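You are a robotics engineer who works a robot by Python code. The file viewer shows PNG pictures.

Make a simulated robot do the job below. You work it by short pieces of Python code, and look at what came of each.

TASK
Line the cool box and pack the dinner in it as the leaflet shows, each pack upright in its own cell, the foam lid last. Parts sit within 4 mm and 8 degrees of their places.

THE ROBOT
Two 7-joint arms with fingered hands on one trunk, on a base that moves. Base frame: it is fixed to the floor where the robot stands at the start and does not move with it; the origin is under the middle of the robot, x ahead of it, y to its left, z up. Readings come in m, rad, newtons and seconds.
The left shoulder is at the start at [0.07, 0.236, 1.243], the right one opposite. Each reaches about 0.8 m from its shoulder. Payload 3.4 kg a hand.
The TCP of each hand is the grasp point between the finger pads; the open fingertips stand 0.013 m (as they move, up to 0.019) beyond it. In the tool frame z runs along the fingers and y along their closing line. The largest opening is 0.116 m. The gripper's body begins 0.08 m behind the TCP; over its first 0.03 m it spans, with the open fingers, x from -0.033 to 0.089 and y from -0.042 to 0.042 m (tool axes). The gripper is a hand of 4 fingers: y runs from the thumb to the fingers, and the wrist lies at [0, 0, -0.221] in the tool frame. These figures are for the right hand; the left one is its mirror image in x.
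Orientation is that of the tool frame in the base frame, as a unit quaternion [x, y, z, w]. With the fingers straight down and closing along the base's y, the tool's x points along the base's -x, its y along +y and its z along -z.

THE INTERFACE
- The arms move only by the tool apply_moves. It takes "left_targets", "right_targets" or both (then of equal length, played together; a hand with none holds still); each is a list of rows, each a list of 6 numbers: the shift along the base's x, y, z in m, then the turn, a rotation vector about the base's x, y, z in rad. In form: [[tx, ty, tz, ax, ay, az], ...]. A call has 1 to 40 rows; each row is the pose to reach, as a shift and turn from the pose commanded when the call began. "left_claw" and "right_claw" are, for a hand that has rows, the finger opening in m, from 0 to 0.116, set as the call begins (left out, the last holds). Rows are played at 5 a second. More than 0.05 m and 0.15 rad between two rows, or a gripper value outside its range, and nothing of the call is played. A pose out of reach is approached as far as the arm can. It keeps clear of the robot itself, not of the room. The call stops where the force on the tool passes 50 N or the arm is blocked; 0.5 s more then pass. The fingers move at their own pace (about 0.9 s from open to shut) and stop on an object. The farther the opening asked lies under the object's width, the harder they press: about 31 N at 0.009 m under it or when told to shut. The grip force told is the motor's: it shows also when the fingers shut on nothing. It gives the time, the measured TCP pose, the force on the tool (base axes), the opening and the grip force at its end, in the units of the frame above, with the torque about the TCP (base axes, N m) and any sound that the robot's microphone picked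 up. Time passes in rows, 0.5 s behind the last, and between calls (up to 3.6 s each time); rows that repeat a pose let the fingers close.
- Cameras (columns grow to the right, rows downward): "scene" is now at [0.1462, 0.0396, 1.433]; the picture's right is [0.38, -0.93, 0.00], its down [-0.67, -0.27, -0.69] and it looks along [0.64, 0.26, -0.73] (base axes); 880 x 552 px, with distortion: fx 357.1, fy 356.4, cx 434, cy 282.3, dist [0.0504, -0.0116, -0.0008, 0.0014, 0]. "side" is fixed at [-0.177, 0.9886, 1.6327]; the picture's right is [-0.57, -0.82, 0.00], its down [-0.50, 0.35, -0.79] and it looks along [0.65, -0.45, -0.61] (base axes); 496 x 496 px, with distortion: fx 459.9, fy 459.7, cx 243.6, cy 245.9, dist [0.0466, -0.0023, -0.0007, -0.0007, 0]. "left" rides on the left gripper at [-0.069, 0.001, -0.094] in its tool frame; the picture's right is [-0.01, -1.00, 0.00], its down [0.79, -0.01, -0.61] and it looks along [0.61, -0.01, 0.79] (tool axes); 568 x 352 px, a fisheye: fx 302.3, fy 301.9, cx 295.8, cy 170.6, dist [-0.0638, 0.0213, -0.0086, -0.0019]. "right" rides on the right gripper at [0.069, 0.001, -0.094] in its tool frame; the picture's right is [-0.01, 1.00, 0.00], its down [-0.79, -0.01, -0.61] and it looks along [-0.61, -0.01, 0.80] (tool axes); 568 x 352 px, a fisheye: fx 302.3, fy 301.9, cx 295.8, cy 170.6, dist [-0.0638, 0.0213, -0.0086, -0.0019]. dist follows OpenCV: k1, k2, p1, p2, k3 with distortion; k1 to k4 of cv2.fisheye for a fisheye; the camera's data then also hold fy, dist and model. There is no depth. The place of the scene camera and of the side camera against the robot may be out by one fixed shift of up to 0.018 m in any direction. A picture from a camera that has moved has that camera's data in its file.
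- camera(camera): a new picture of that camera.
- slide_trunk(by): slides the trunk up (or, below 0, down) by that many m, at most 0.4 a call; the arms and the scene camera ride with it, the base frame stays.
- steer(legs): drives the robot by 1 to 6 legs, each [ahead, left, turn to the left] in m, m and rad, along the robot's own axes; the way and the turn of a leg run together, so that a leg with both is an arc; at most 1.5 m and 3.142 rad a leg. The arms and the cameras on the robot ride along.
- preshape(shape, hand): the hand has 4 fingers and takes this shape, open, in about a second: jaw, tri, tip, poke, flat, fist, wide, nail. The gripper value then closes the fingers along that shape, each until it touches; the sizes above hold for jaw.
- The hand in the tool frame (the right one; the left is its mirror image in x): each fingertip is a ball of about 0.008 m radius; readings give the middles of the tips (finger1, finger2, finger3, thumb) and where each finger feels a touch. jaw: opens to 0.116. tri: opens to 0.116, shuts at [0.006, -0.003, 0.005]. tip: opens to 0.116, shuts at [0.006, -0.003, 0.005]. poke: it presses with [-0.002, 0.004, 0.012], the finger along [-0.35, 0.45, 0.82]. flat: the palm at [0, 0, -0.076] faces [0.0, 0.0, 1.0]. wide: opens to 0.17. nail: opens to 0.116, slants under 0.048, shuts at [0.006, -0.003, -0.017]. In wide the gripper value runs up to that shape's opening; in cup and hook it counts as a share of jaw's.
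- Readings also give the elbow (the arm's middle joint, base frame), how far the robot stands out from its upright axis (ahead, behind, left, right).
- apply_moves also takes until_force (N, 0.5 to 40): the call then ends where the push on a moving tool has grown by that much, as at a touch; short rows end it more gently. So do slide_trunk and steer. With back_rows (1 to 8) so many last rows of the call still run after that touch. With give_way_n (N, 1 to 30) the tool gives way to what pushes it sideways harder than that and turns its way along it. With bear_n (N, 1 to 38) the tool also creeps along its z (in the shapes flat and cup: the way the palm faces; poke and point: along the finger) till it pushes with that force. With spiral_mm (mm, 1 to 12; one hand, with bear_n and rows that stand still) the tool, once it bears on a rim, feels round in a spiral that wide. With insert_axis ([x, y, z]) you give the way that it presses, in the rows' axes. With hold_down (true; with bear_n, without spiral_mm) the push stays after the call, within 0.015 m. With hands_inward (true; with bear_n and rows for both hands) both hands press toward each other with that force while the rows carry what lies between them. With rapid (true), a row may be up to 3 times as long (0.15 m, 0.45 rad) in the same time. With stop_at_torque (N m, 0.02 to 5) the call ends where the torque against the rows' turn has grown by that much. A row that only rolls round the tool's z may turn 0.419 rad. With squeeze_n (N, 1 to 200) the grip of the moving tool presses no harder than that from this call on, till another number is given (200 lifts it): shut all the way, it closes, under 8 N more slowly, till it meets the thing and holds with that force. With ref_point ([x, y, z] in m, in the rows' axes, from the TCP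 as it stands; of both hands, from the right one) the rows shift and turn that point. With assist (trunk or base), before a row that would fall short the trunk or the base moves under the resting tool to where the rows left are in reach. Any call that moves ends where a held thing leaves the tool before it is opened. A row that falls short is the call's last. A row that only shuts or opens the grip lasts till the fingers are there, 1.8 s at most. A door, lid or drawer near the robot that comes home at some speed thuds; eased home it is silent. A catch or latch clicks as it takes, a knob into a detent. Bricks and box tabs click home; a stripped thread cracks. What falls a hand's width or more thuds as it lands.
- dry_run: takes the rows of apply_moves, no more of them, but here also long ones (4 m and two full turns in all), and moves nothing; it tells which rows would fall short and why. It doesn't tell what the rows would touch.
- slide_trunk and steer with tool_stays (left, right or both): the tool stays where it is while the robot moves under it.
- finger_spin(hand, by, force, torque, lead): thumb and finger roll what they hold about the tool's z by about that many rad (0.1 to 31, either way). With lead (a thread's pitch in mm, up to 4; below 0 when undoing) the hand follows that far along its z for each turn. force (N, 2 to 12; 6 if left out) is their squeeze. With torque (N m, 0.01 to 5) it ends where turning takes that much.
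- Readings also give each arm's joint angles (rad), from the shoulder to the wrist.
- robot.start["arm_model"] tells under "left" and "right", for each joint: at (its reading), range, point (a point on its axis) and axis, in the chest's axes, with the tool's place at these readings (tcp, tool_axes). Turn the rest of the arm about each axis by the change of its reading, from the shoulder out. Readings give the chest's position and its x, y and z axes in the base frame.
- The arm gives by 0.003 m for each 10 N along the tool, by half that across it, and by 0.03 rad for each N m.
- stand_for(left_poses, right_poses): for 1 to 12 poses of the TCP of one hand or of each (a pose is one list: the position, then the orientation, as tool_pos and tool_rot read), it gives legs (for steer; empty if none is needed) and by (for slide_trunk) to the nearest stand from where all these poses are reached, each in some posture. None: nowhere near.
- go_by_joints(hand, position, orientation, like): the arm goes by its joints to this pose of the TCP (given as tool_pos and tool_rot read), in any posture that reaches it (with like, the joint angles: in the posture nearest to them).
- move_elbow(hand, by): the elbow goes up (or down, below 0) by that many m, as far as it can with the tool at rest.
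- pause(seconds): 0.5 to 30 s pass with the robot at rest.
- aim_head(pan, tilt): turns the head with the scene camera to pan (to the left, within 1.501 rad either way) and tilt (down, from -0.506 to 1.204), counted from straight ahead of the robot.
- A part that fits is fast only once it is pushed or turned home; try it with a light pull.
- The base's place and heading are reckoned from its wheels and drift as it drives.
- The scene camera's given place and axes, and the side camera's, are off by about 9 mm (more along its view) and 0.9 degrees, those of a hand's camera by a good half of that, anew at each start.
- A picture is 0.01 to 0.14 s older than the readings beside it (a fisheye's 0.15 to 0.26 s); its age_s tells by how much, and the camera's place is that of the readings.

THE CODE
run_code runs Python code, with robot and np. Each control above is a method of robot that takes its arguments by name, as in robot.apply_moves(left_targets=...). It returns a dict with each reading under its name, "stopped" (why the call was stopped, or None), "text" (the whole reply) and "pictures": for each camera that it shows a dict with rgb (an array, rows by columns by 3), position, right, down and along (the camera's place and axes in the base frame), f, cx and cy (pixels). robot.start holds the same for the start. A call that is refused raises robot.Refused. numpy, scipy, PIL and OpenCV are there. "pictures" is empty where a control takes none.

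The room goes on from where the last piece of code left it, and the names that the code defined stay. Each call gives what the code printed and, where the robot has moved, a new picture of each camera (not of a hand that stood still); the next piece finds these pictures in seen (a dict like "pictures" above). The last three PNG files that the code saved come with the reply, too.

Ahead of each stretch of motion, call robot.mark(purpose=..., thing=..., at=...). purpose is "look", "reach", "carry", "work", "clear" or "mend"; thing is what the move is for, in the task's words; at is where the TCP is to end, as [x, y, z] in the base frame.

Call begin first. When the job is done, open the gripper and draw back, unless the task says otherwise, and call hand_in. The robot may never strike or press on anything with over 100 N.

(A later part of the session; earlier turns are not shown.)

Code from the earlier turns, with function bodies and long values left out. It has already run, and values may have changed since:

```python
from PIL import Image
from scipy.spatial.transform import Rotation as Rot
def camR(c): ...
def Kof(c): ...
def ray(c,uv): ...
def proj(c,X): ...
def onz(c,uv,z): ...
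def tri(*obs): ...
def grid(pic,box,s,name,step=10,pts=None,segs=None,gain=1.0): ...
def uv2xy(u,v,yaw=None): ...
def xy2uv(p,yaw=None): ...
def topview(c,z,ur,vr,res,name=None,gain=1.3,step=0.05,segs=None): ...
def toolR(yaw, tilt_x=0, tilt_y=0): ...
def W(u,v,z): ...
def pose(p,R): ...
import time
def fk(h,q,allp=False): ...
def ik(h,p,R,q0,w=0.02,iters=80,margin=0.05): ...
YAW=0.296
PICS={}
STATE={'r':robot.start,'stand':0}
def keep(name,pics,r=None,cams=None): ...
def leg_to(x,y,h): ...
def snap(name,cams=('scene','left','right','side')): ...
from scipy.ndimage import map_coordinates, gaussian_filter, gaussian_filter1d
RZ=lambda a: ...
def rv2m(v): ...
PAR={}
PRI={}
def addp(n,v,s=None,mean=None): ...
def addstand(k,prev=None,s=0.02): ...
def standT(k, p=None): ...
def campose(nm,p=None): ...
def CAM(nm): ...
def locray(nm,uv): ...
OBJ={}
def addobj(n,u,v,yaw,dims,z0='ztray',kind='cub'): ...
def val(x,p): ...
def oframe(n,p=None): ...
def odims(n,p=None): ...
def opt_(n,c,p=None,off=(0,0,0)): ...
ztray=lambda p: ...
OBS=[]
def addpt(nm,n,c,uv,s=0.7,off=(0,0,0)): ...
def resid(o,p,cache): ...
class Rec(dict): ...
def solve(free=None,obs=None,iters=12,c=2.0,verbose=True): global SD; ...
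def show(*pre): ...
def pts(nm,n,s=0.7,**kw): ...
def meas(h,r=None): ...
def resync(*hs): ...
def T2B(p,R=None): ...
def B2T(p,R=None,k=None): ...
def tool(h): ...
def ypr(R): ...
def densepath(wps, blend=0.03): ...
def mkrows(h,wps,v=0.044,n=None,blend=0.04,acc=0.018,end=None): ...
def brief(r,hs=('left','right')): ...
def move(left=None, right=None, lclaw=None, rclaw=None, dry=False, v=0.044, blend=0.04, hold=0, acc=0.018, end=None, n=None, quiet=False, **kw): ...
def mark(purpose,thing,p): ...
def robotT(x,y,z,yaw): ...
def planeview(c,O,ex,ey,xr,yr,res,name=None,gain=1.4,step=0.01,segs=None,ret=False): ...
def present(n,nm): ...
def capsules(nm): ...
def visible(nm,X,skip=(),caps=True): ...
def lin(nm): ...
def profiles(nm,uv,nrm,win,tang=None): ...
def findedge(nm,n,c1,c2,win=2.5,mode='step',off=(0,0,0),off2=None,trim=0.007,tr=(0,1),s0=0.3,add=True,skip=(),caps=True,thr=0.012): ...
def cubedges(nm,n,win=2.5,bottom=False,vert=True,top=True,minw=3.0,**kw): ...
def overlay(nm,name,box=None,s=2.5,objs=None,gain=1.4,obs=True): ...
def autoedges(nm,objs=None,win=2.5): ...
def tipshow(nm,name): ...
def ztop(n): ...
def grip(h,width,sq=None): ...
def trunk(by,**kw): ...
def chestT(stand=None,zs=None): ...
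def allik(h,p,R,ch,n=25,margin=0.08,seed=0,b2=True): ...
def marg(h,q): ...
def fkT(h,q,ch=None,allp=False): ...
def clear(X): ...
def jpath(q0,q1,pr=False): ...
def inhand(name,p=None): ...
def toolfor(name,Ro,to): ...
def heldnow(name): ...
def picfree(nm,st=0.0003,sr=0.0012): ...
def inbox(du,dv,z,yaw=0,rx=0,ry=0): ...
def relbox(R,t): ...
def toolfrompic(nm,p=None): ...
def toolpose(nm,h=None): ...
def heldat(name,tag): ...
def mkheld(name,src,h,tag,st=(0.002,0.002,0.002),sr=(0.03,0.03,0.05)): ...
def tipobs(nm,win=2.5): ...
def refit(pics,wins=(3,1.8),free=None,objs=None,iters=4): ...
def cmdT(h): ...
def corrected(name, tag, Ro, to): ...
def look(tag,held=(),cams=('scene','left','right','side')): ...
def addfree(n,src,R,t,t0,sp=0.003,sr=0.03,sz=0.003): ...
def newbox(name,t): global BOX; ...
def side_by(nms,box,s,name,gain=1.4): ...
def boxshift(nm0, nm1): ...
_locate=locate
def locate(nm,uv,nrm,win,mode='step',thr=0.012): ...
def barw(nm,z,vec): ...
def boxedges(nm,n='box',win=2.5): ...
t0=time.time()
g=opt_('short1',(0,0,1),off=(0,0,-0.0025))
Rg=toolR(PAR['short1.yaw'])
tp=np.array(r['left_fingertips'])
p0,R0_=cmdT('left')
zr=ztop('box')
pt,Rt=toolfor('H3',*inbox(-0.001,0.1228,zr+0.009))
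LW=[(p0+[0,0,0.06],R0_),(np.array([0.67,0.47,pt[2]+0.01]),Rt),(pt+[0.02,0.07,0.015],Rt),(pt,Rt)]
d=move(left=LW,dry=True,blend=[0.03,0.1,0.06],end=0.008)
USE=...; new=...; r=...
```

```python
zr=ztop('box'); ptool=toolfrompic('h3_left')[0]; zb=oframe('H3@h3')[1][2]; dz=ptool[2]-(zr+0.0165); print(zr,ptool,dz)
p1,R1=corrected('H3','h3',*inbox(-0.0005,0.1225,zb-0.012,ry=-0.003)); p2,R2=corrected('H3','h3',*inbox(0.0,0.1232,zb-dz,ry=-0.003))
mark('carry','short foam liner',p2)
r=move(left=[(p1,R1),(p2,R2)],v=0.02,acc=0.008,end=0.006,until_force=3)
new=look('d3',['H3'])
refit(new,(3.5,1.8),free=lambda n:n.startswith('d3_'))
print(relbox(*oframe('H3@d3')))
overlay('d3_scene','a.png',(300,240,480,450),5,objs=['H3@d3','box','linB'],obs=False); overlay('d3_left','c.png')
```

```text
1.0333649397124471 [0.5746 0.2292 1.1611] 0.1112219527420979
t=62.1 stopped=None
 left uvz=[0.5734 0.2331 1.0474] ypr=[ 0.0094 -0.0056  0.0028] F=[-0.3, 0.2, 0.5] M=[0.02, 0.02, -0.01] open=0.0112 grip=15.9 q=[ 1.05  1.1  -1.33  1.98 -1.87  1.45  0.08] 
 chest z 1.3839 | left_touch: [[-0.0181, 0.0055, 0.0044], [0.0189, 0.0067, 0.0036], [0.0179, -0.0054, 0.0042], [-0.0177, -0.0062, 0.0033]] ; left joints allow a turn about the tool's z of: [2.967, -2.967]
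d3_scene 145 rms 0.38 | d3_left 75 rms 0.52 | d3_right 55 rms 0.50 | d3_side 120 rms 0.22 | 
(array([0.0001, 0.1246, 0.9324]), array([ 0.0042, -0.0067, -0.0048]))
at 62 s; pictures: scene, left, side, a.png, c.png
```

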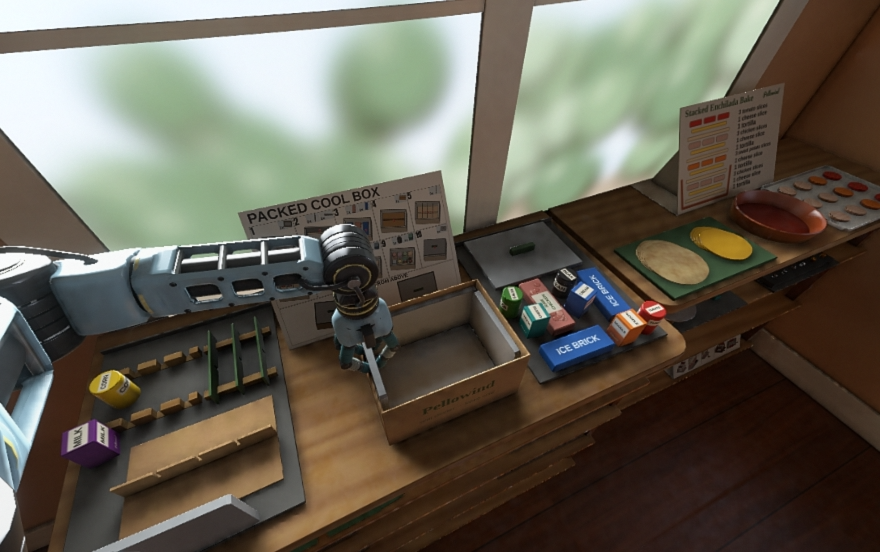

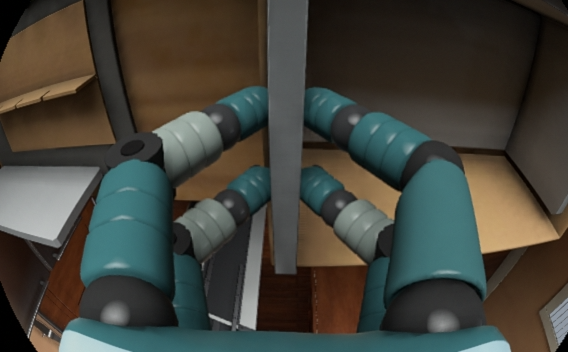

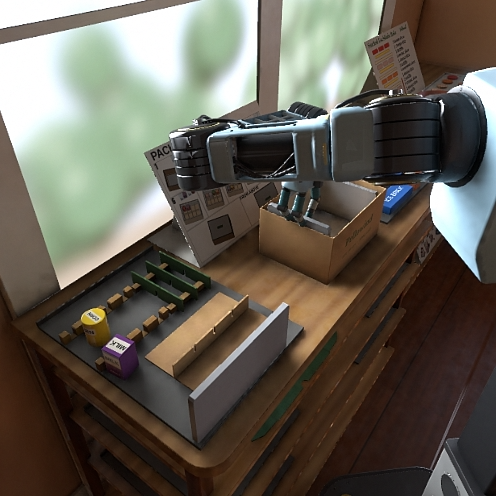

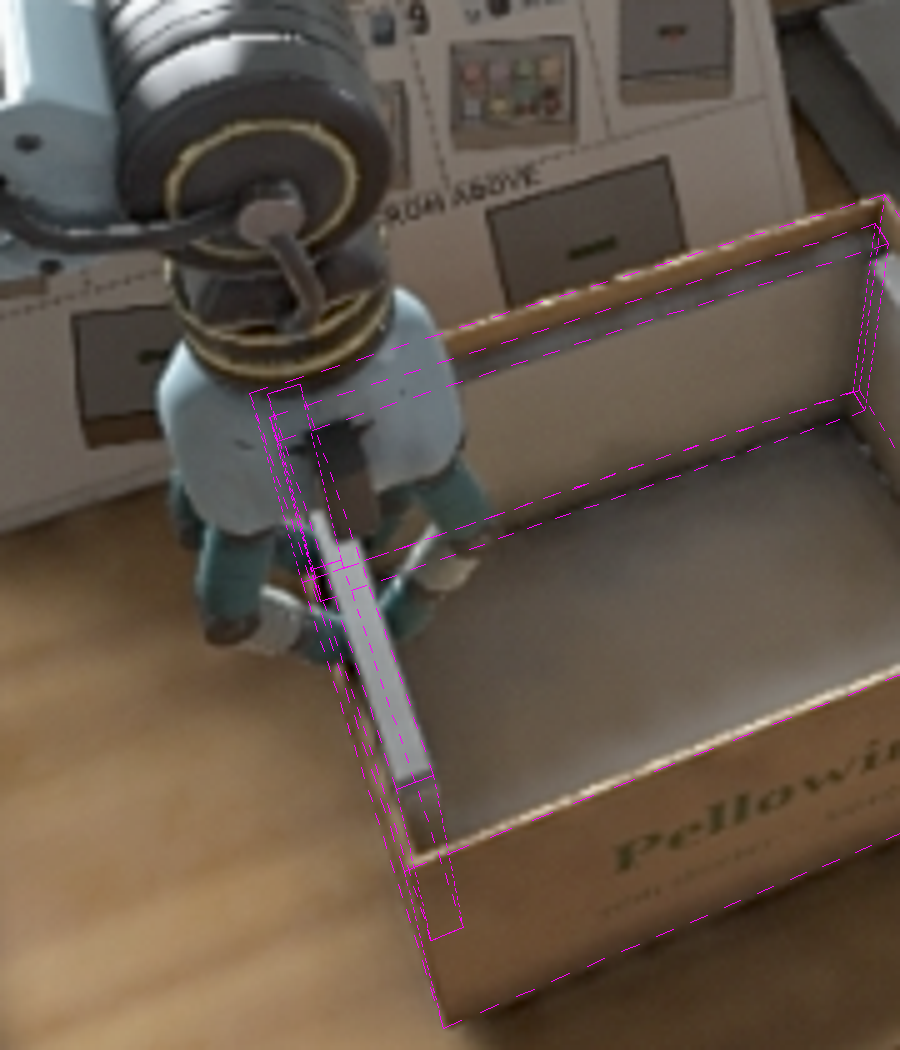

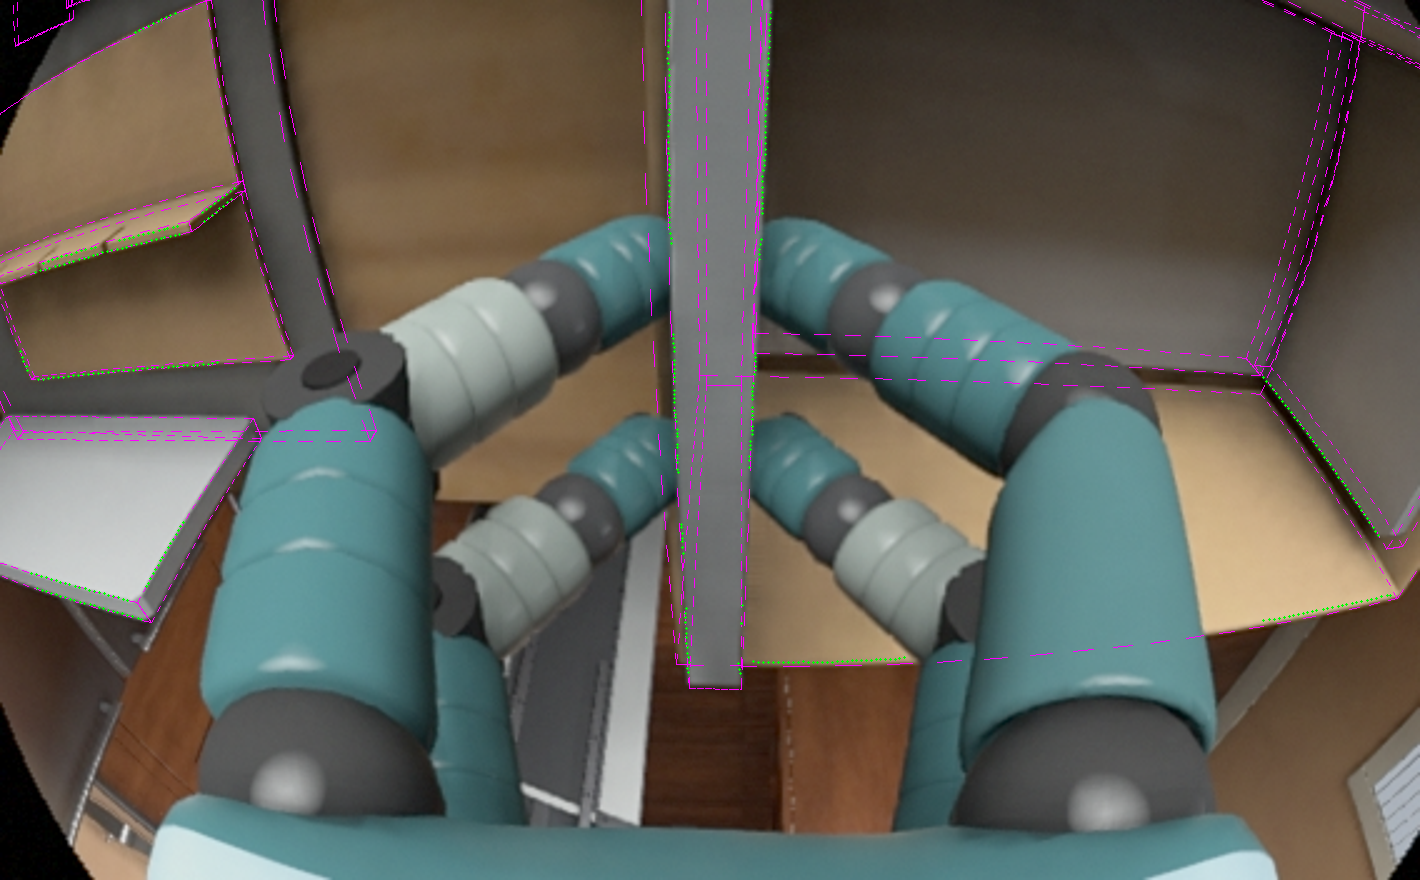

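```python
mark('clear','short foam liner',cmdT('left')[0])
r=grip('left',0.028)
new=look('r3')
addfree('linL','short1',*inbox(0,0.124,PAR['zt']+0.004),r['clock']); PRI['linL.ry']=(0,0.002)
overlay('r3_scene','a.png',(300,240,560,450),5,objs=['linL','box'],obs=False); overlay('r3_left','c.png',obs=False)
grid(PICS['a1_scene'],(460,170,720,360),5.2,'b.png',gain=1.4)
```

```text
t=63.1 stopped=None
 left uvz=[0.5735 0.2333 1.0475] ypr=[ 0.0074 -0.004   0.0006] F=[0.0, 0.1, 0.9] M=[-0.01, 0.01, -0.01] open=0.0281 grip=0.1 q=[ 1.05  1.1  -1.33  1.98 -1.87  1.45  0.08] 
 chest z 1.3839 | left_mean force: [-0.12, -0.19, -0.04] ; right_mean force: [0.02, 0.2, -0.17] ; left joints allow a turn about the tool's z of: [2.967, -2.967]
 tips [[-0.019, 0.0212, 0.0038], [0.019, 0.0217, 0.0041], [0.0185, -0.0222, 0.0043], [-0.018, -0.0211, 0.0046]]
at 63 s; pictures: scene, left, side, a.png, c.png, b.png
```

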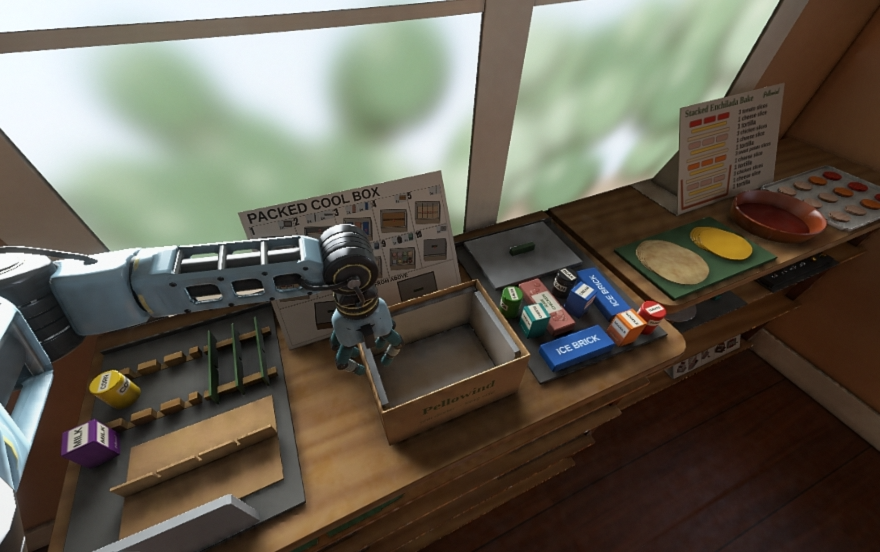

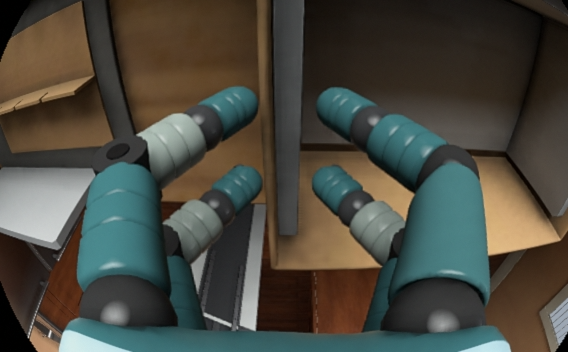

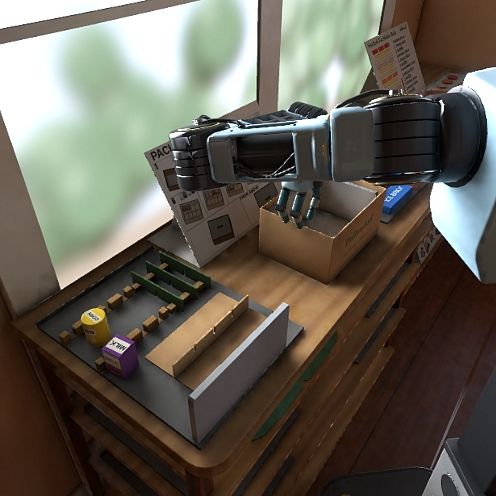

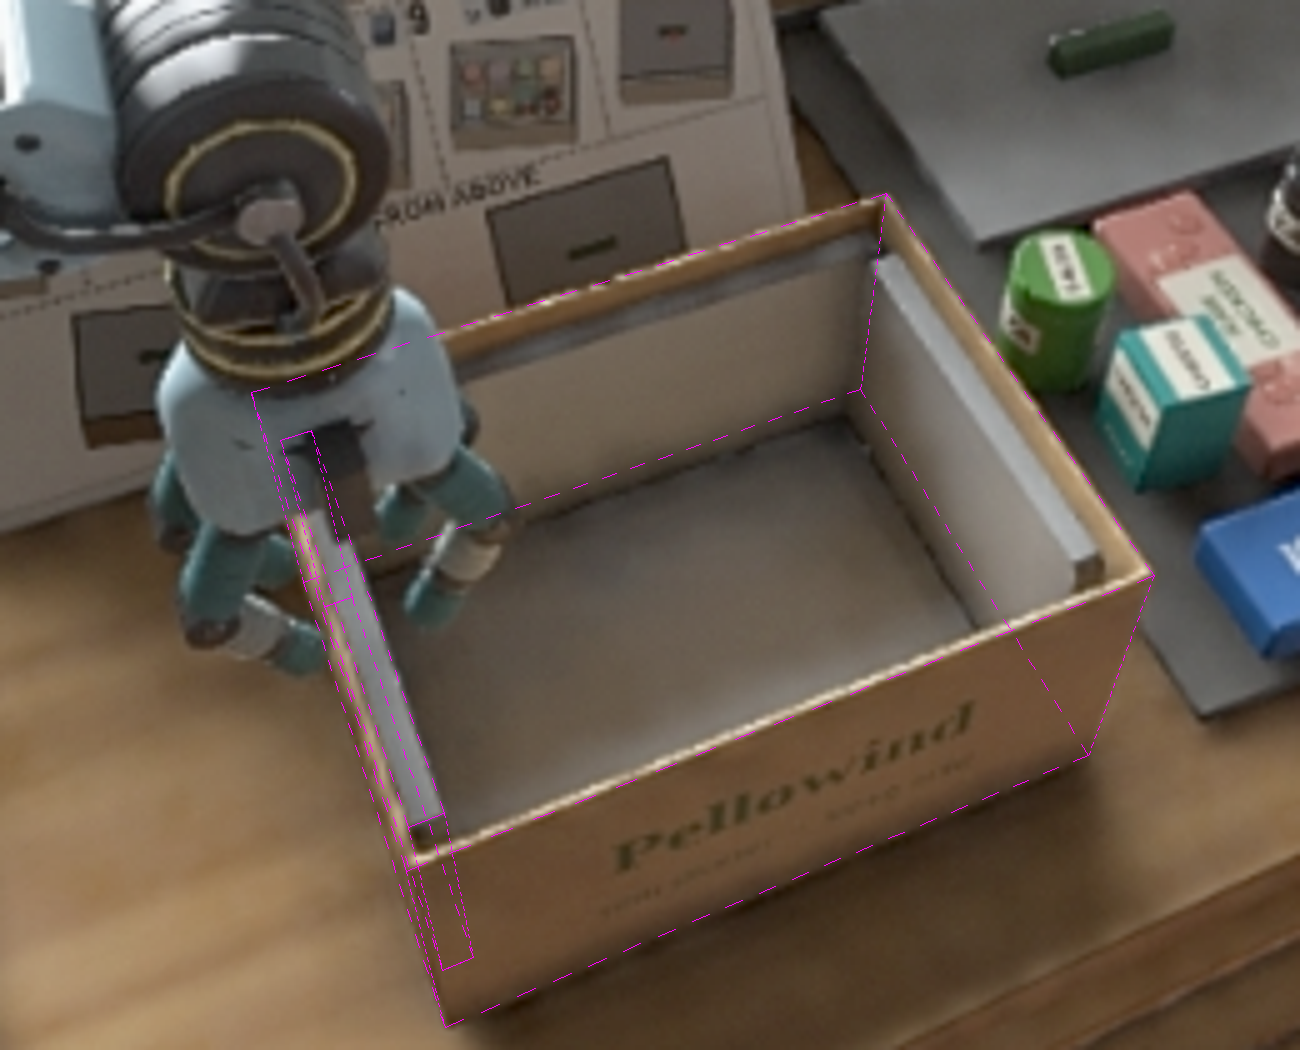

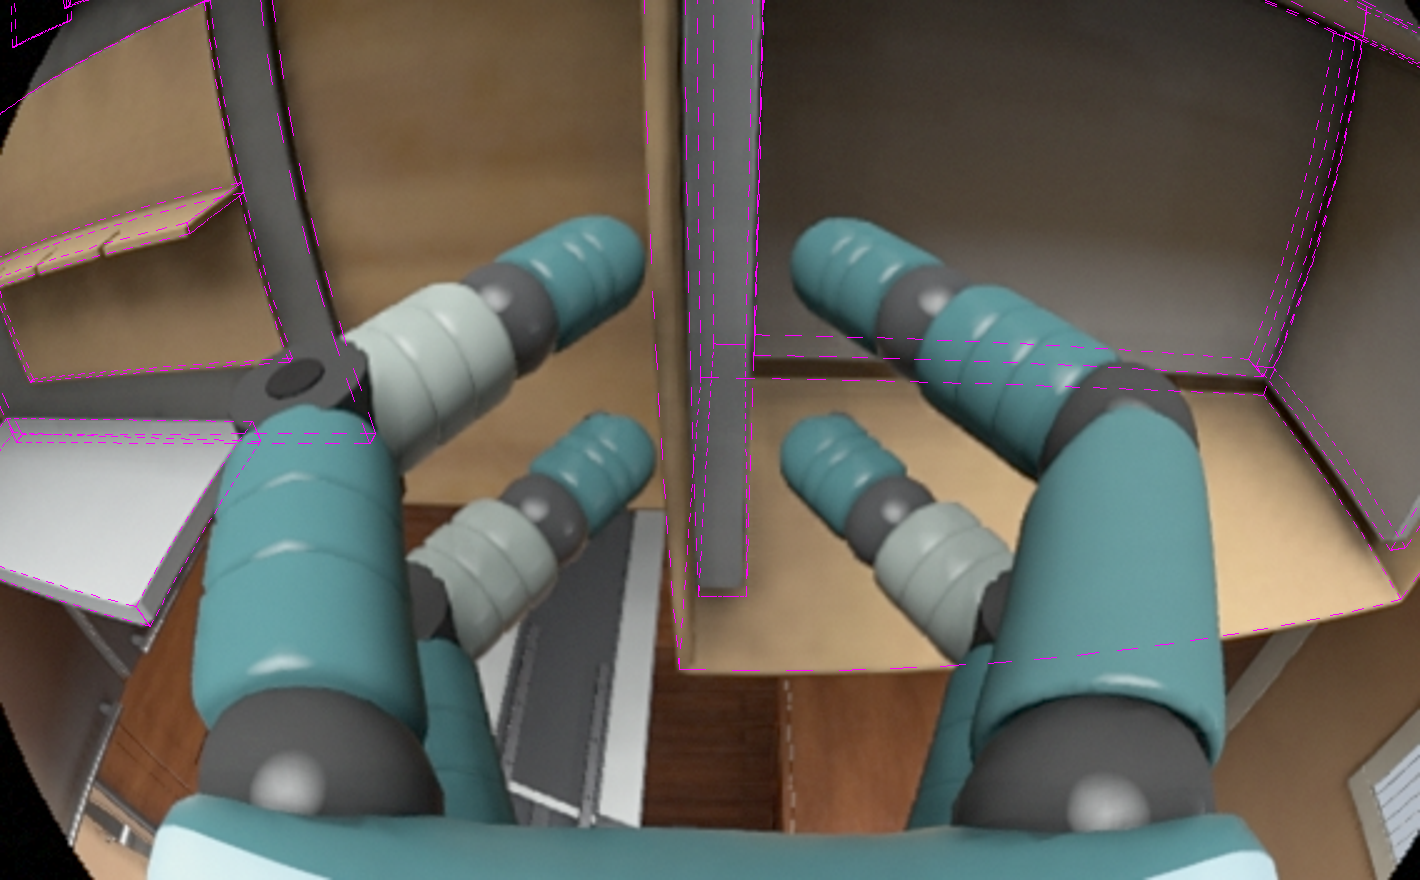

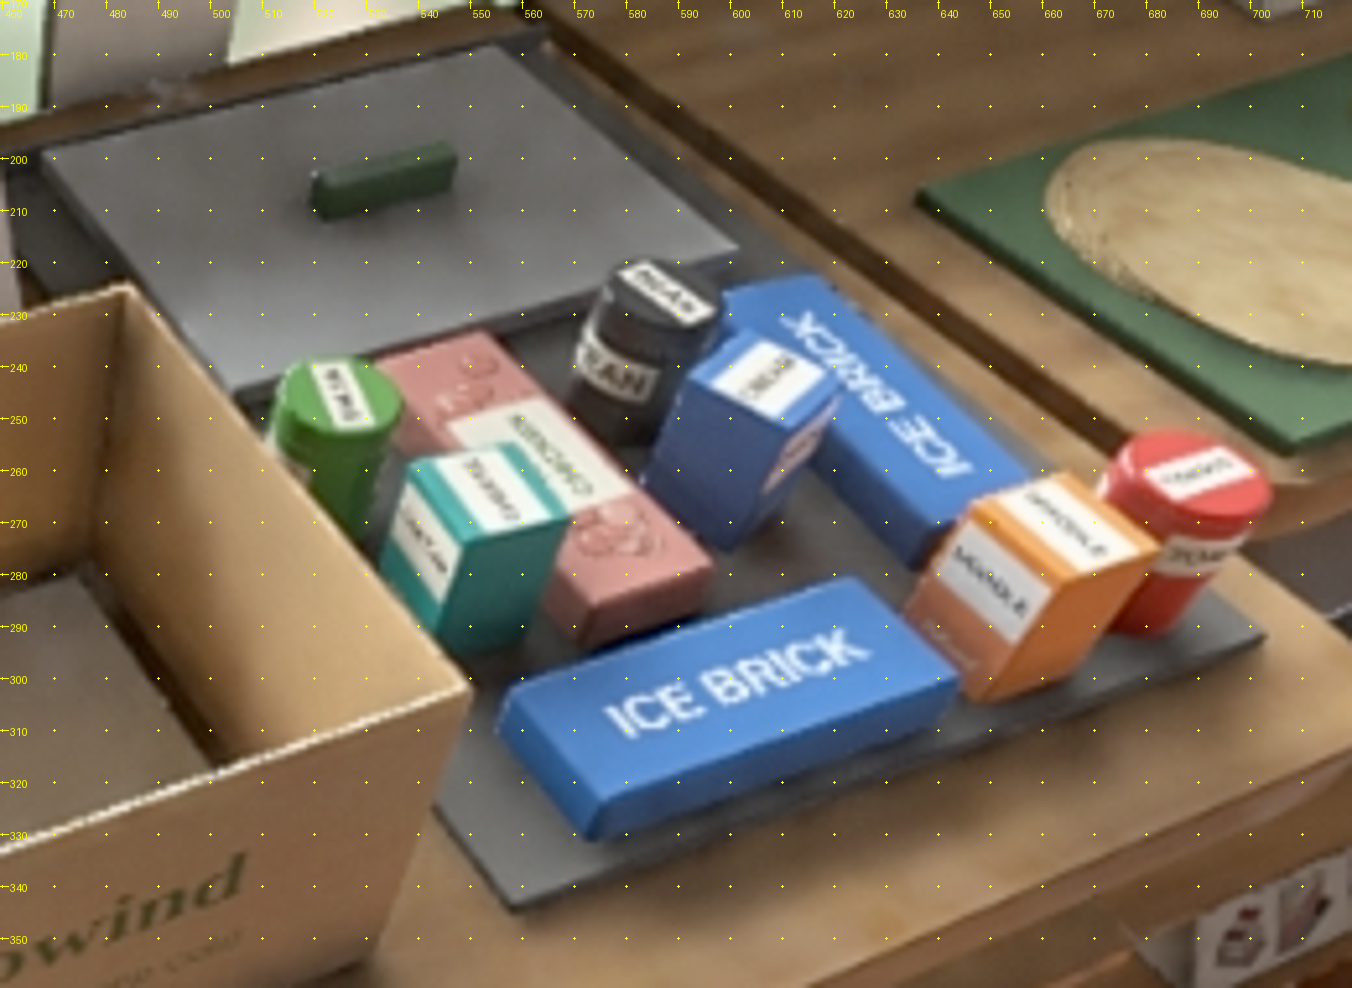

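```python
def cyledges(nm,n,win=2.5):
    c=CAM(nm); R,t=oframe(n); d=odims(n); r=d[0]/2; top=t+R@[0,0,d[2]]
    dist=np.linalg.norm(top-c['position']); N=int(max(16,2*np.pi*r/dist*c['f']/2.0)); an=np.linspace(0,2*np.pi,N,endpoint=False)
    X=top+(np.c_[np.cos(an),np.sin(an),0*an]*r)@R.T; ok,uv=visible(nm,X,skip=(n,))
    cl=(c['position']-t)@R; ca=np.arctan2(cl[1],cl[0]); rh=np.hypot(cl[0],cl[1]); ha=np.arccos(min(1,r/rh))
    if rh>r: ok&=np.cos(an-ca)<np.cos(ha)+0.1      # only the far, silhouette part of the rim
    tg=np.roll(uv,-1,0)-np.roll(uv,1,0); tg/=np.linalg.norm(tg,axis=1)[:,None]; nr=np.c_[-tg[:,1],tg[:,0]]
    if ok.sum()>=5:
        o,stg=locate(nm,uv[ok],nr[ok],win); g=~np.isnan(o)
        if g.sum()>=5:
            q=(uv[ok]+nr[ok]*np.nan_to_num(o)[:,None])[g]; q=q[np.unique(np.linspace(0,len(q)-1,12).round().astype(int))]; dd=locray(nm,q)
            def fn(p,Rc,tc,dd=dd):
                R,t=oframe(n,p); d=odims(n,p); C=(tc-t)@R-[0,0,d[2]]; D=dd@Rc.T@R; X=C-D*(C[2]/D[:,2])[:,None]
                e=X/np.linalg.norm(X,axis=1)[:,None]; nn=np.cross(e*d[0]/2-C,np.c_[-e[:,1],e[:,0],0*e[:,0]]); nn/=np.linalg.norm(nn,axis=1)[:,None]
                return (nn*D).sum(1)
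            OBS.append(dict(t='fn',pic=nm,obj=n,fn=fn,s=0.9,uv=q,auto=True))
    if rh>2*r:
        for s in(-1,1):
            a=ca+s*ha; cc=(np.cos(a),np.sin(a)); ob=findedge(nm,n,cc+(0,),cc+(1,),win,add=False)
            if ob:
                def fn(p,Rc,tc,dd=ob['d'],s=s):
                    R,t=oframe(n,p); d=odims(n,p); C=(tc-t)@R; D=dd@Rc.T@R; a=np.arctan2(C[1],C[0])+s*np.arccos(d[0]/2/np.hypot(C[0],C[1]))
                    return D@[np.cos(a),np.sin(a),0]
                OBS.append(dict(t='fn',pic=nm,obj=n,fn=fn,s=ob['s'],uv=ob['uv'],auto=True))
for n,v,s in[('ice.W',.055,.01),('ice.L',.15,.01),('ice.H',.028,.01),('chk.W',.055,.01),('chk.L',.15,.01),('chk.H',.028,.01),('pk.A',.042,.01),('pk.B',.042,.01),('pk.H',.062,.015),('can.D',.045,.01),('can.H',.062,.015),
             ('lid.W',.19,.01),('lid.L',.26,.01),('lid.H',.012,.002),('hd.W',.014,.005),('hd.L',.065,.02),('hd.H',.018,.01)]: addp(n,v,s)
addobj('ice1',.51,-.2,np.pi/2,('ice.L','ice.W','ice.H'),ztray); addobj('ice2',.63,-.36,-.03,('ice.L','ice.W','ice.H'),ztray); addobj('chicken',.63,-.2,0,('chk.L','chk.W','chk.H'),ztray)
for n,u,v,y in[('cheese',.59,-.14,0),('cream',.6,-.28,.4),('noodle',.51,-.32,0),('milk',.67,.69,0)]: addobj(n,u,v,y,('pk.A','pk.B','pk.H'),ztray)
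for n,u,v in[('salsa',.66,-.12),('bean',.68,-.28),('tomato',.51,-.39),('corn',.76,.68)]: addobj(n,u,v,0,('can.D','can.D','can.H'),ztray,'cyl')
addobj('lid',.83,-.26,0,('lid.W','lid.L','lid.H'),ztray)
OBJ['handle']=dict(dims=('hd.W','hd.L',lambda p:p['hd.H']+p['lid.H']),frame=lambda p:oframe('lid',p),kind='cub',parent='lid'); OBJ['rib']['parent']='shelf'
n0=len(OBS)
pts('a1_scene','ice1',1.2,BLt=(558,301.5),BRt=(574.3,323.4),FLt=(623.3,280.3),FRt=(643.7,300.3)) if False else None
for nm,cs in[('a1_scene',{(1,-1,1):(558,301.5),(1,1,1):(574.3,323.4),(-1,-1,1):(623.3,280.3),(-1,1,1):(643.7,300.3)}),('s0_right',{(1,1,1):(317.5,126.5),(-1,1,1):(225.9,152.5),(-1,-1,1):(238.5,176.9),(1,-1,1):(325.9,153.9)})]:
    for c,uv in cs.items(): addpt(nm,'ice1',c,uv,1.2)
pts('a1_scene','chicken',1.2,BRt=(552.2,233),FRt=(596.4,278.3),FLt=(572.6,286),BLt=(531,238.7)); pts('s0_right','chicken',1.2,FRt=(266.9,181.9),FLt=(299.5,173.1),BLt=(319.5,230.5),BRt=(292.5,235.9))
pts('a1_scene','ice2',1.2,BRt=(616.2,222.4),BLt=(599,225.7),FLt=(637.4,271.4)); pts('s0_right','ice2',1.2,BRt=(219.5,243.5),BLt=(243.5,240.5),FRt=(190.5,191.5))
pts('a1_scene','cheese',1.2,BLt=(537.4,257.6),BRt=(557.6,254.7),FRt=(569.1,269.1),FLt=(549.1,273.3)); pts('s0_right','cheese',1.2,FRt=(310.5,193.5),FLt=(336.5,188.9),BLt=(339.5,207.1),BRt=(315.5,211.1))
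PAR['cream.yaw']=0.5
pts('a1_scene','cream',1.2,BLt=(592.2,240.7),BRt=(603.3,233),FRt=(621.4,243.5),FLt=(610,251.8)); pts('s0_right','cream',1.2,FRt=(235.1,221.5),FLt=(253.1,209.9),BLt=(267.5,223.1),BRt=(249.9,233.9))
pts('a1_scene','noodle',1.2,BLt=(647,265),BRt=(664.9,260.3),FRt=(682.2,274.9),FLt=(664.9,280.7)); pts('s0_right','noodle',1.2,FRt=(185.9,177.1),FLt=(208.9,171.1),BLt=(219.5,191.1),BRt=(197.1,196.5))
pts('a1_scene','lid',1.2,BLt=(467.2,198.7),BRt=(554.1,178.2),FRt=(601.8,217.2),FLt=(503.3,244.1)); pts('s0_right','lid',1.2,FRt=(229.9,248.9),FLt=(348.5,229.5),BLt=(358.9,273.1),BRt=(261.1,290.1))
pts('s0_right','handle',1.5,BRt=(283.5,274.5),BLt=(314,270),FRt=(283.3,271.5),FLt=(313.5,266.5)); pts('a1_scene','handle',1.5,BLt=(519,202.5),BRt=(544.5,196.5),FRt=(547.5,199.5),FLt=(521.5,205.5))
for n,a,b in[('salsa',(345.1,223.9),(524.9,245.5)),('bean',(263.9,240.5),(586.4,225.7)),('tomato',(174.5,193.9),(689.3,259.9))]:
    addpt('s0_right',n,(0,0,1),a,2); addpt('a1_scene',n,(0,0,1),b,2)
addpt('s0_side','corn',(0,0,1),(93.5,316),1.5); addpt('a2_left','corn',(0,0,1),(121,94),3)
pts('s0_side','milk',1.2,BLt=(101.8,347.3),BRt=(116.5,333.5),FRt=(134.5,342),FLt=(120,356.5)); pts('s0_scene','milk',1.2,FLt=(72.5,240),FRt=(97,240),BRt=(108,225.7),BLt=(86.5,226))
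RN=['ice1','ice2','chicken','cheese','cream','noodle','milk','salsa','bean','tomato','corn','lid','handle']
fr=lambda n:n.split('.')[0] in RN+['ice','chk','pk','can','hd']
solve(free=fr,obs=OBS[n0:],iters=12)
show('ice','chk','chicken','pk','cheese','cream','noodle','milk','can','salsa','bean','tomato','corn','lid','hd')
overlay('h2_left','a.png',(360,0,568,160),6,objs=RN); overlay('a1_scene','b.png',(460,170,720,360),5,objs=RN); overlay('h3_side','c.png',(60,290,160,390),8,objs=RN)
```

```text
a1_scene 102 rms 0.45 med 0.18 | a2_left 3 rms 0.04 med 0.02 | s0_right 102 rms 0.48 med 0.22 | s0_scene 12 rms 0.33 med 0.25 | s0_side 15 rms 0.36 med 0.20 | 
ice: .W=0.0519(1.4) .L=0.1471(1.6) .H=0.0227(2.4) 1.u=0.5064(1.6) 1.v=-0.1858(1.3) 1.yaw=1.5536(11.1) 2.u=0.6096(2.4) 2.v=-0.3403(2.5) 2.yaw=-0.1238(17.2)
chk: .W=0.0552(1.8) .L=0.1475(2.4) .H=0.0217(2.8)
chicken: .u=0.6300(2.6) .v=-0.1933(1.6) .yaw=-0.0277(12.3)
pk: .A=0.0406(1.0) .B=0.0402(1.0) .H=0.0644(1.1)
cheese: .u=0.5888(1.3) .v=-0.1311(0.9) .yaw=-0.1016(30.2)
cream: .u=0.5992(1.5) .v=-0.2617(1.3) .yaw=0.2988(35.6)
noodle: .u=0.4981(1.1) .v=-0.3011(1.3) .yaw=-0.0469(31.6)
milk: .u=0.6590(1.3) .v=0.6933(1.1) .yaw=0.1550(40.3)
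can: .D=0.0450(10.0) .H=0.0621(2.5)
salsa: .u=0.6555(4.3) .v=-0.1128(3.0) .yaw=0.0000(1000.0)
bean: .u=0.6555(4.8) .v=-0.2612(4.0) .yaw=0.0000(1000.0)
tomato: .u=0.5026(3.6) .v=-0.3617(4.4) .yaw=0.0000(1000.0)
corn: .u=0.7560(1.9) .v=0.6747(2.1) .yaw=0.0000(1000.0)
lid: .W=0.1867(3.2) .L=0.2579(2.5) .H=0.0111(1.6) .u=0.8150(2.4) .v=-0.2451(1.4) .yaw=-0.0283(9.1)
hd: .W=0.0131(3.0) .L=0.0704(2.8) .H=0.0187(1.9)
at 63 s; pictures: a.png, b.png, c.png
```

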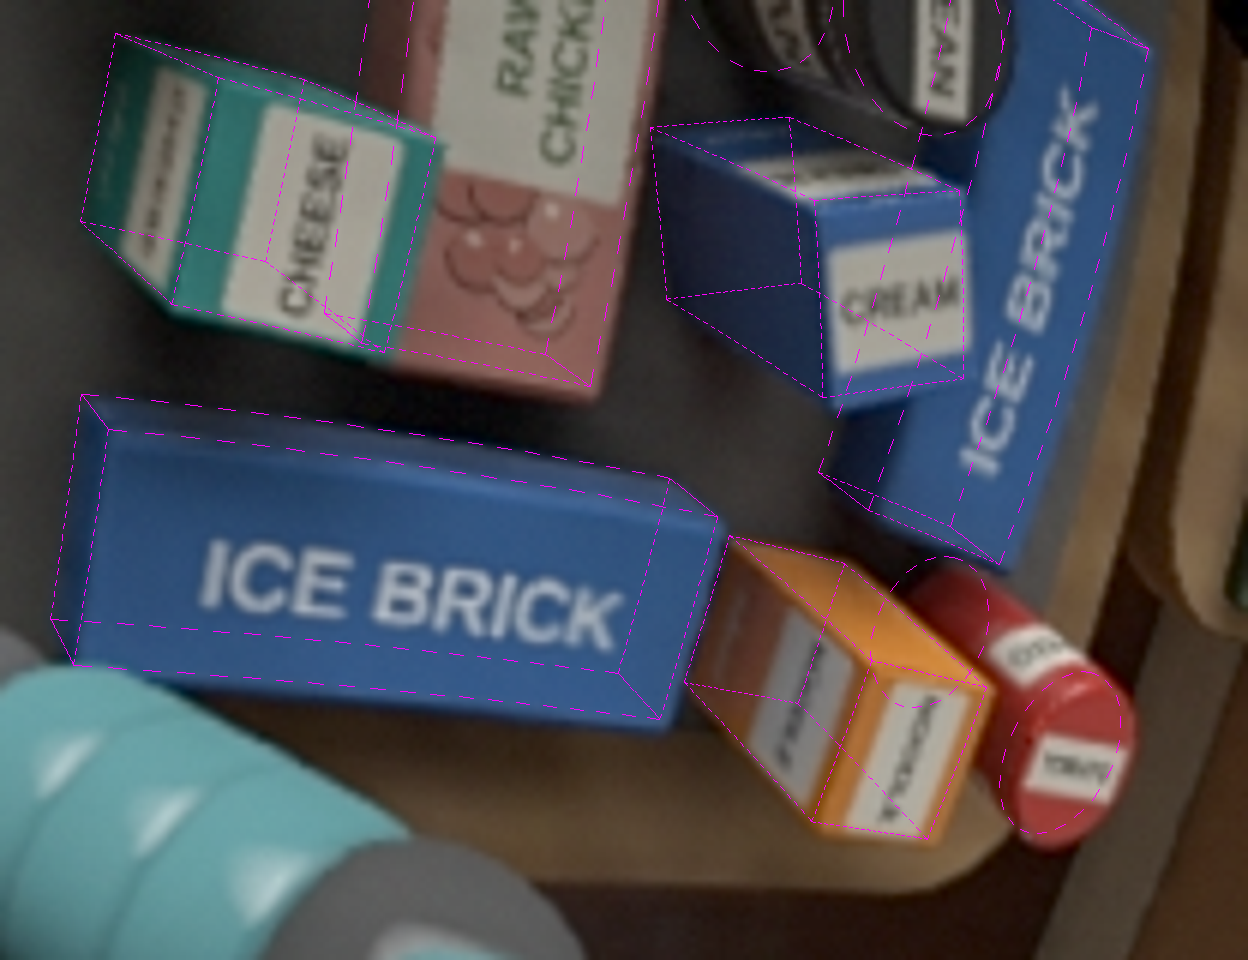

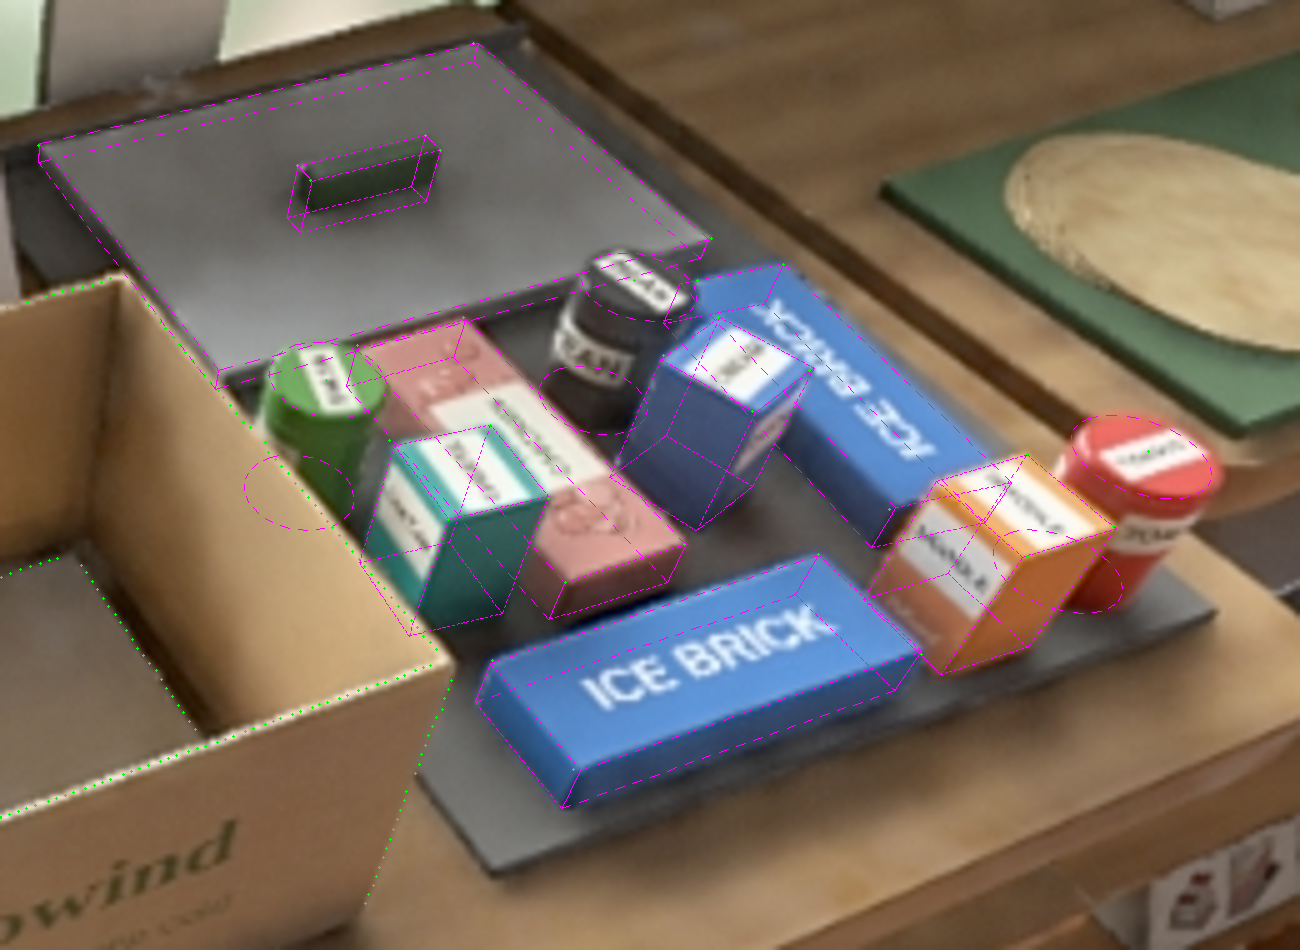

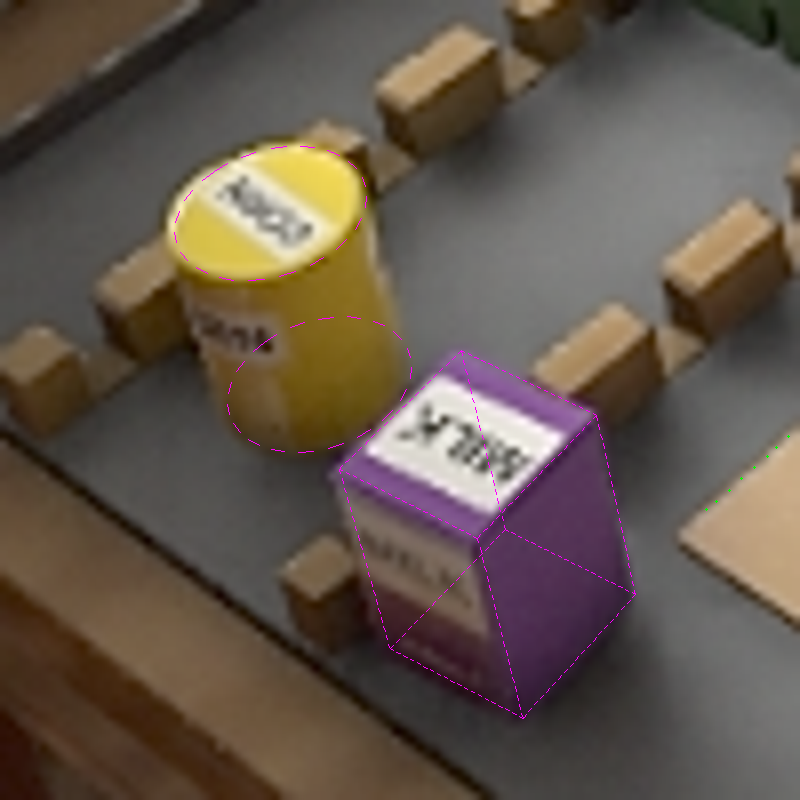

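```python
def tview(nm,z,ur,vr,res,name=None,step=0.05,gain=1.6,segs=None):
    return planeview(CAM(nm),[0,0,z],[0,-1,0],[-1,0,0],(-vr[1],-vr[0]),(-ur[1],-ur[0]),res,name,gain,step,segs)
ims=[tview('a1_right',z,(-0.1,0.55),(-0.35,0.75),0.0016,step=0.1,gain=2.2) for z in(0.16,0.24)]+[tview('s0_side',z,(-0.1,0.55),(-0.35,0.75),0.0016,step=0.1,gain=2.2) for z in(0.16,0.24)]+[tview('s0_scene',0.16,(-0.1,0.55),(-0.35,0.75),0.0016,step=0.1,gain=2.2),tview('s0_left',0.24,(-0.1,0.55),(-0.35,0.75),0.0016,step=0.1,gain=2.2)]
w,h=ims[0].size; o=Image.new('RGB',(2*w,3*h))
for i,im in enumerate(ims): o.paste(im,((i%2)*w,(i//2)*h))
o.save('a.png')
print(B2T([*STATE['r']['robot x, y, heading'][:2],0]),STATE['r']['robot x, y, heading'],STATE['r']['stands out'])
```

```text
[0.0951 0.3475 0.    ] [-0.0083, 0.3548, -0.48] [0.494, 0.263, 0.536, 0.568]
at 63 s; pictures: a.png
```

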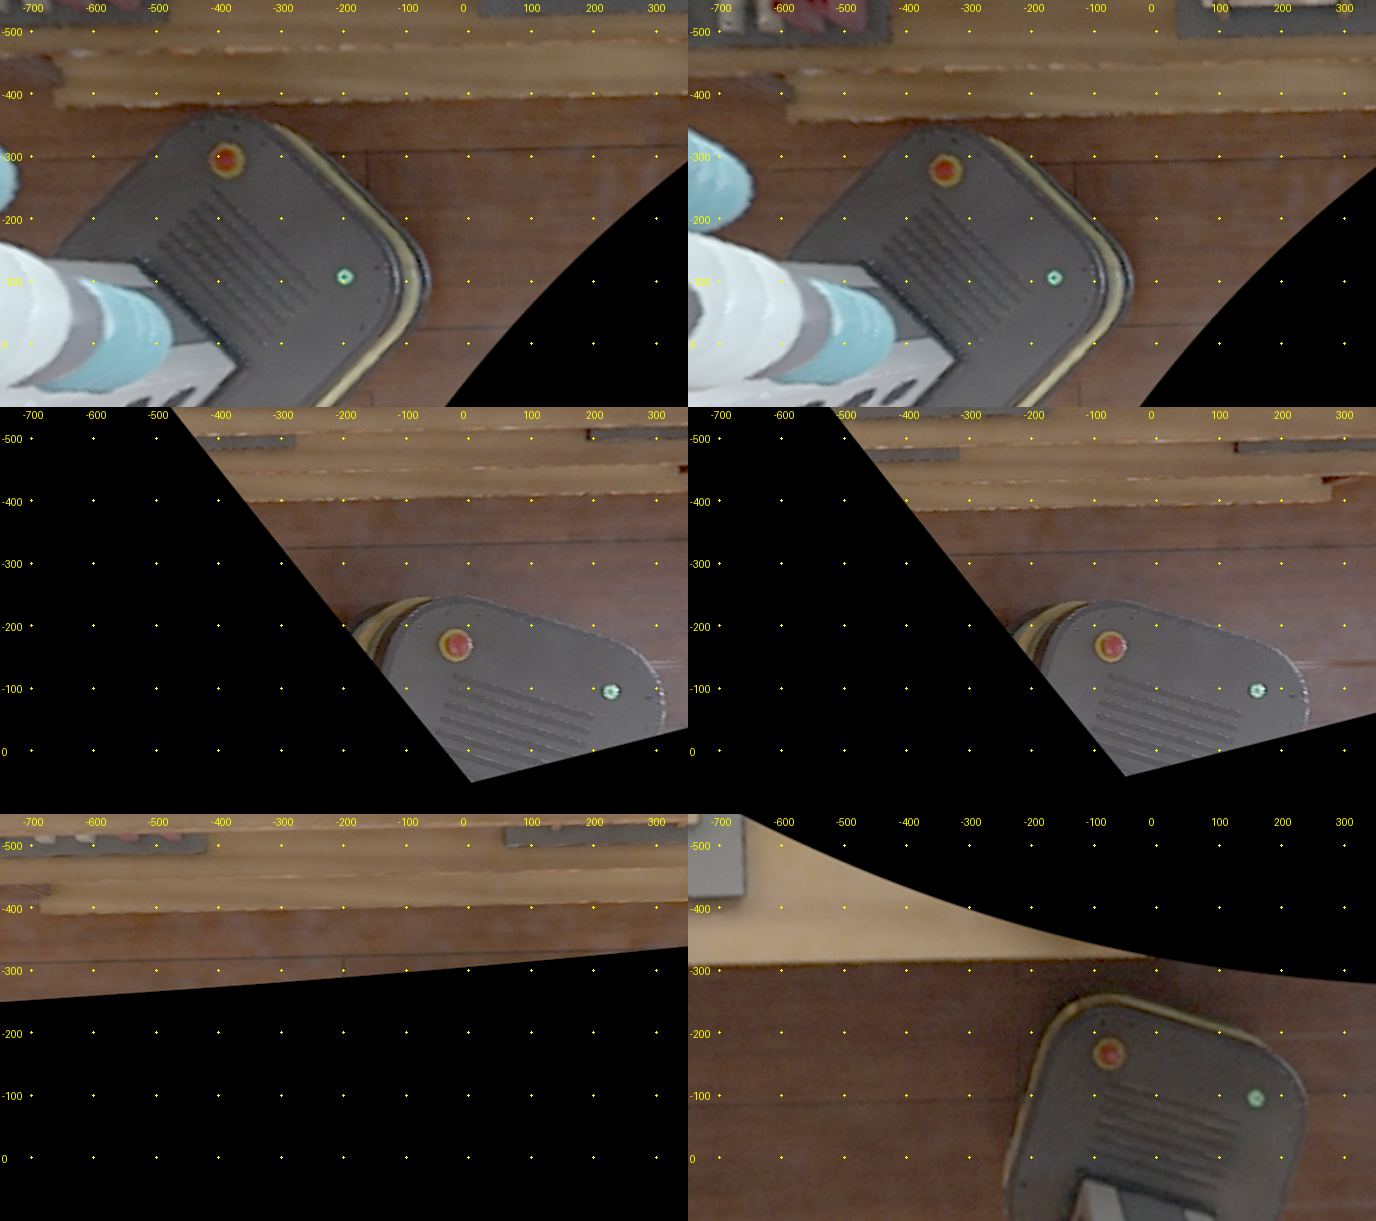

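```python
p0,R0_=cmdT('left')
mark('clear','short foam liner',p0+[0,0.02,0.065])
r=move(left=[(p0+[0,0,0.03],R0_),(p0+[-0.01,0.02,0.065],toolR(0.3))],blend=0.03)
def drive(u,v,hd,k):
    pb,Rb_=T2B([u,v,0],Rot.from_euler('z',hd)); lg=leg_to(pb[0],pb[1],Rb_.as_euler('xyz')[2]); print(lg)
    r=robot.steer(legs=[lg]); prev=STATE['stand']; STATE['r']=r
    Rs,ts=standT(prev); STATE['stand']=k; addstand(k,prev)
    for a in 'xy': PAR[f'st{k}.{a}']=0
    R2,t2=standT(k); d=RZ(YAW)@(ts-t2); PAR[f'st{k}.x']=d[0]; PAR[f'st{k}.y']=d[1]
    for a in 'xy': PRI[f'st{k}.{a}']=(PAR[f'st{k}.{a}'],0.02)
    resync(); brief(r); print(r['robot x, y, heading']); return r
mark('reach','long foam liner',opt_('long1',(0,0,1)))
r=drive(0.145,0.17,0.012,2)
mark('look','cool box',tool('left')[0])
r=robot.aim_head(pan=0.0,tilt=0.93); STATE['r']=r; brief(r); resync()
new=look('s2')
overlay('s2_scene','a.png',s=1.6)
```

```text
t=64.7 stopped=None
 left uvz=[0.5626 0.2534 1.1148] ypr=[ 0.3013 -0.002  -0.004 ] F=[-0.4, -0.1, -0.4] M=[0.0, 0.0, 0.03] open=0.0284 grip=0.1 q=[ 1.11  1.22 -1.23  2.14 -1.75  1.57  0.4 ] 
 chest z 1.3839 | left joints allow a turn about the tool's z of: [3.316, -2.618]
[0.11580407368568188, -0.14977020374260877, 0.7918267576616117]
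t=67.2 stopped=None
 left uvz=[0.5394 0.4347 1.1135] ypr=[ 1.0912 -0.0021 -0.0052] F=[0.0, 0.6, 0.1] M=[0.04, 0.03, 0.03] open=0.0284 grip=0.1 q=[ 1.11  1.22 -1.23  2.14 -1.75  1.57  0.4 ]
 right uvz=[ 0.5567 -0.1788  1.2308] ypr=[1.5764 0.0008 0.0056] F=[0.4, 0.4, 0.2] M=[0.01, 0.02, 0.0] open=0.1160 grip=0.0 q=[ 2.26  1.37 -2.1   2.   -1.39  1.65  0.61] 
 chest z 1.3833 | 
[0.0914, 0.1965, 0.305]
t=68.5 stopped=None
 left uvz=[0.5407 0.4354 1.1122] ypr=[ 1.0884 -0.0022 -0.0052] F=[-0.1, 0.4, -0.1] M=[-0.01, -0.02, 0.0] open=0.0284 grip=0.2 q=[ 1.11  1.21 -1.23  2.13 -1.75  1.57  0.4 ]
 right uvz=[ 0.557  -0.1791  1.2305] ypr=[1.5764 0.0008 0.0056] F=[-0.8, 0.3, -0.1] M=[-0.02, -0.01, -0.01] open=0.1160 grip=0.0 q=[ 2.26  1.37 -2.1   2.   -1.39  1.64  0.61] 
 chest z 1.3849 |
at 68 s; pictures: scene, right, left, side, a.png
```

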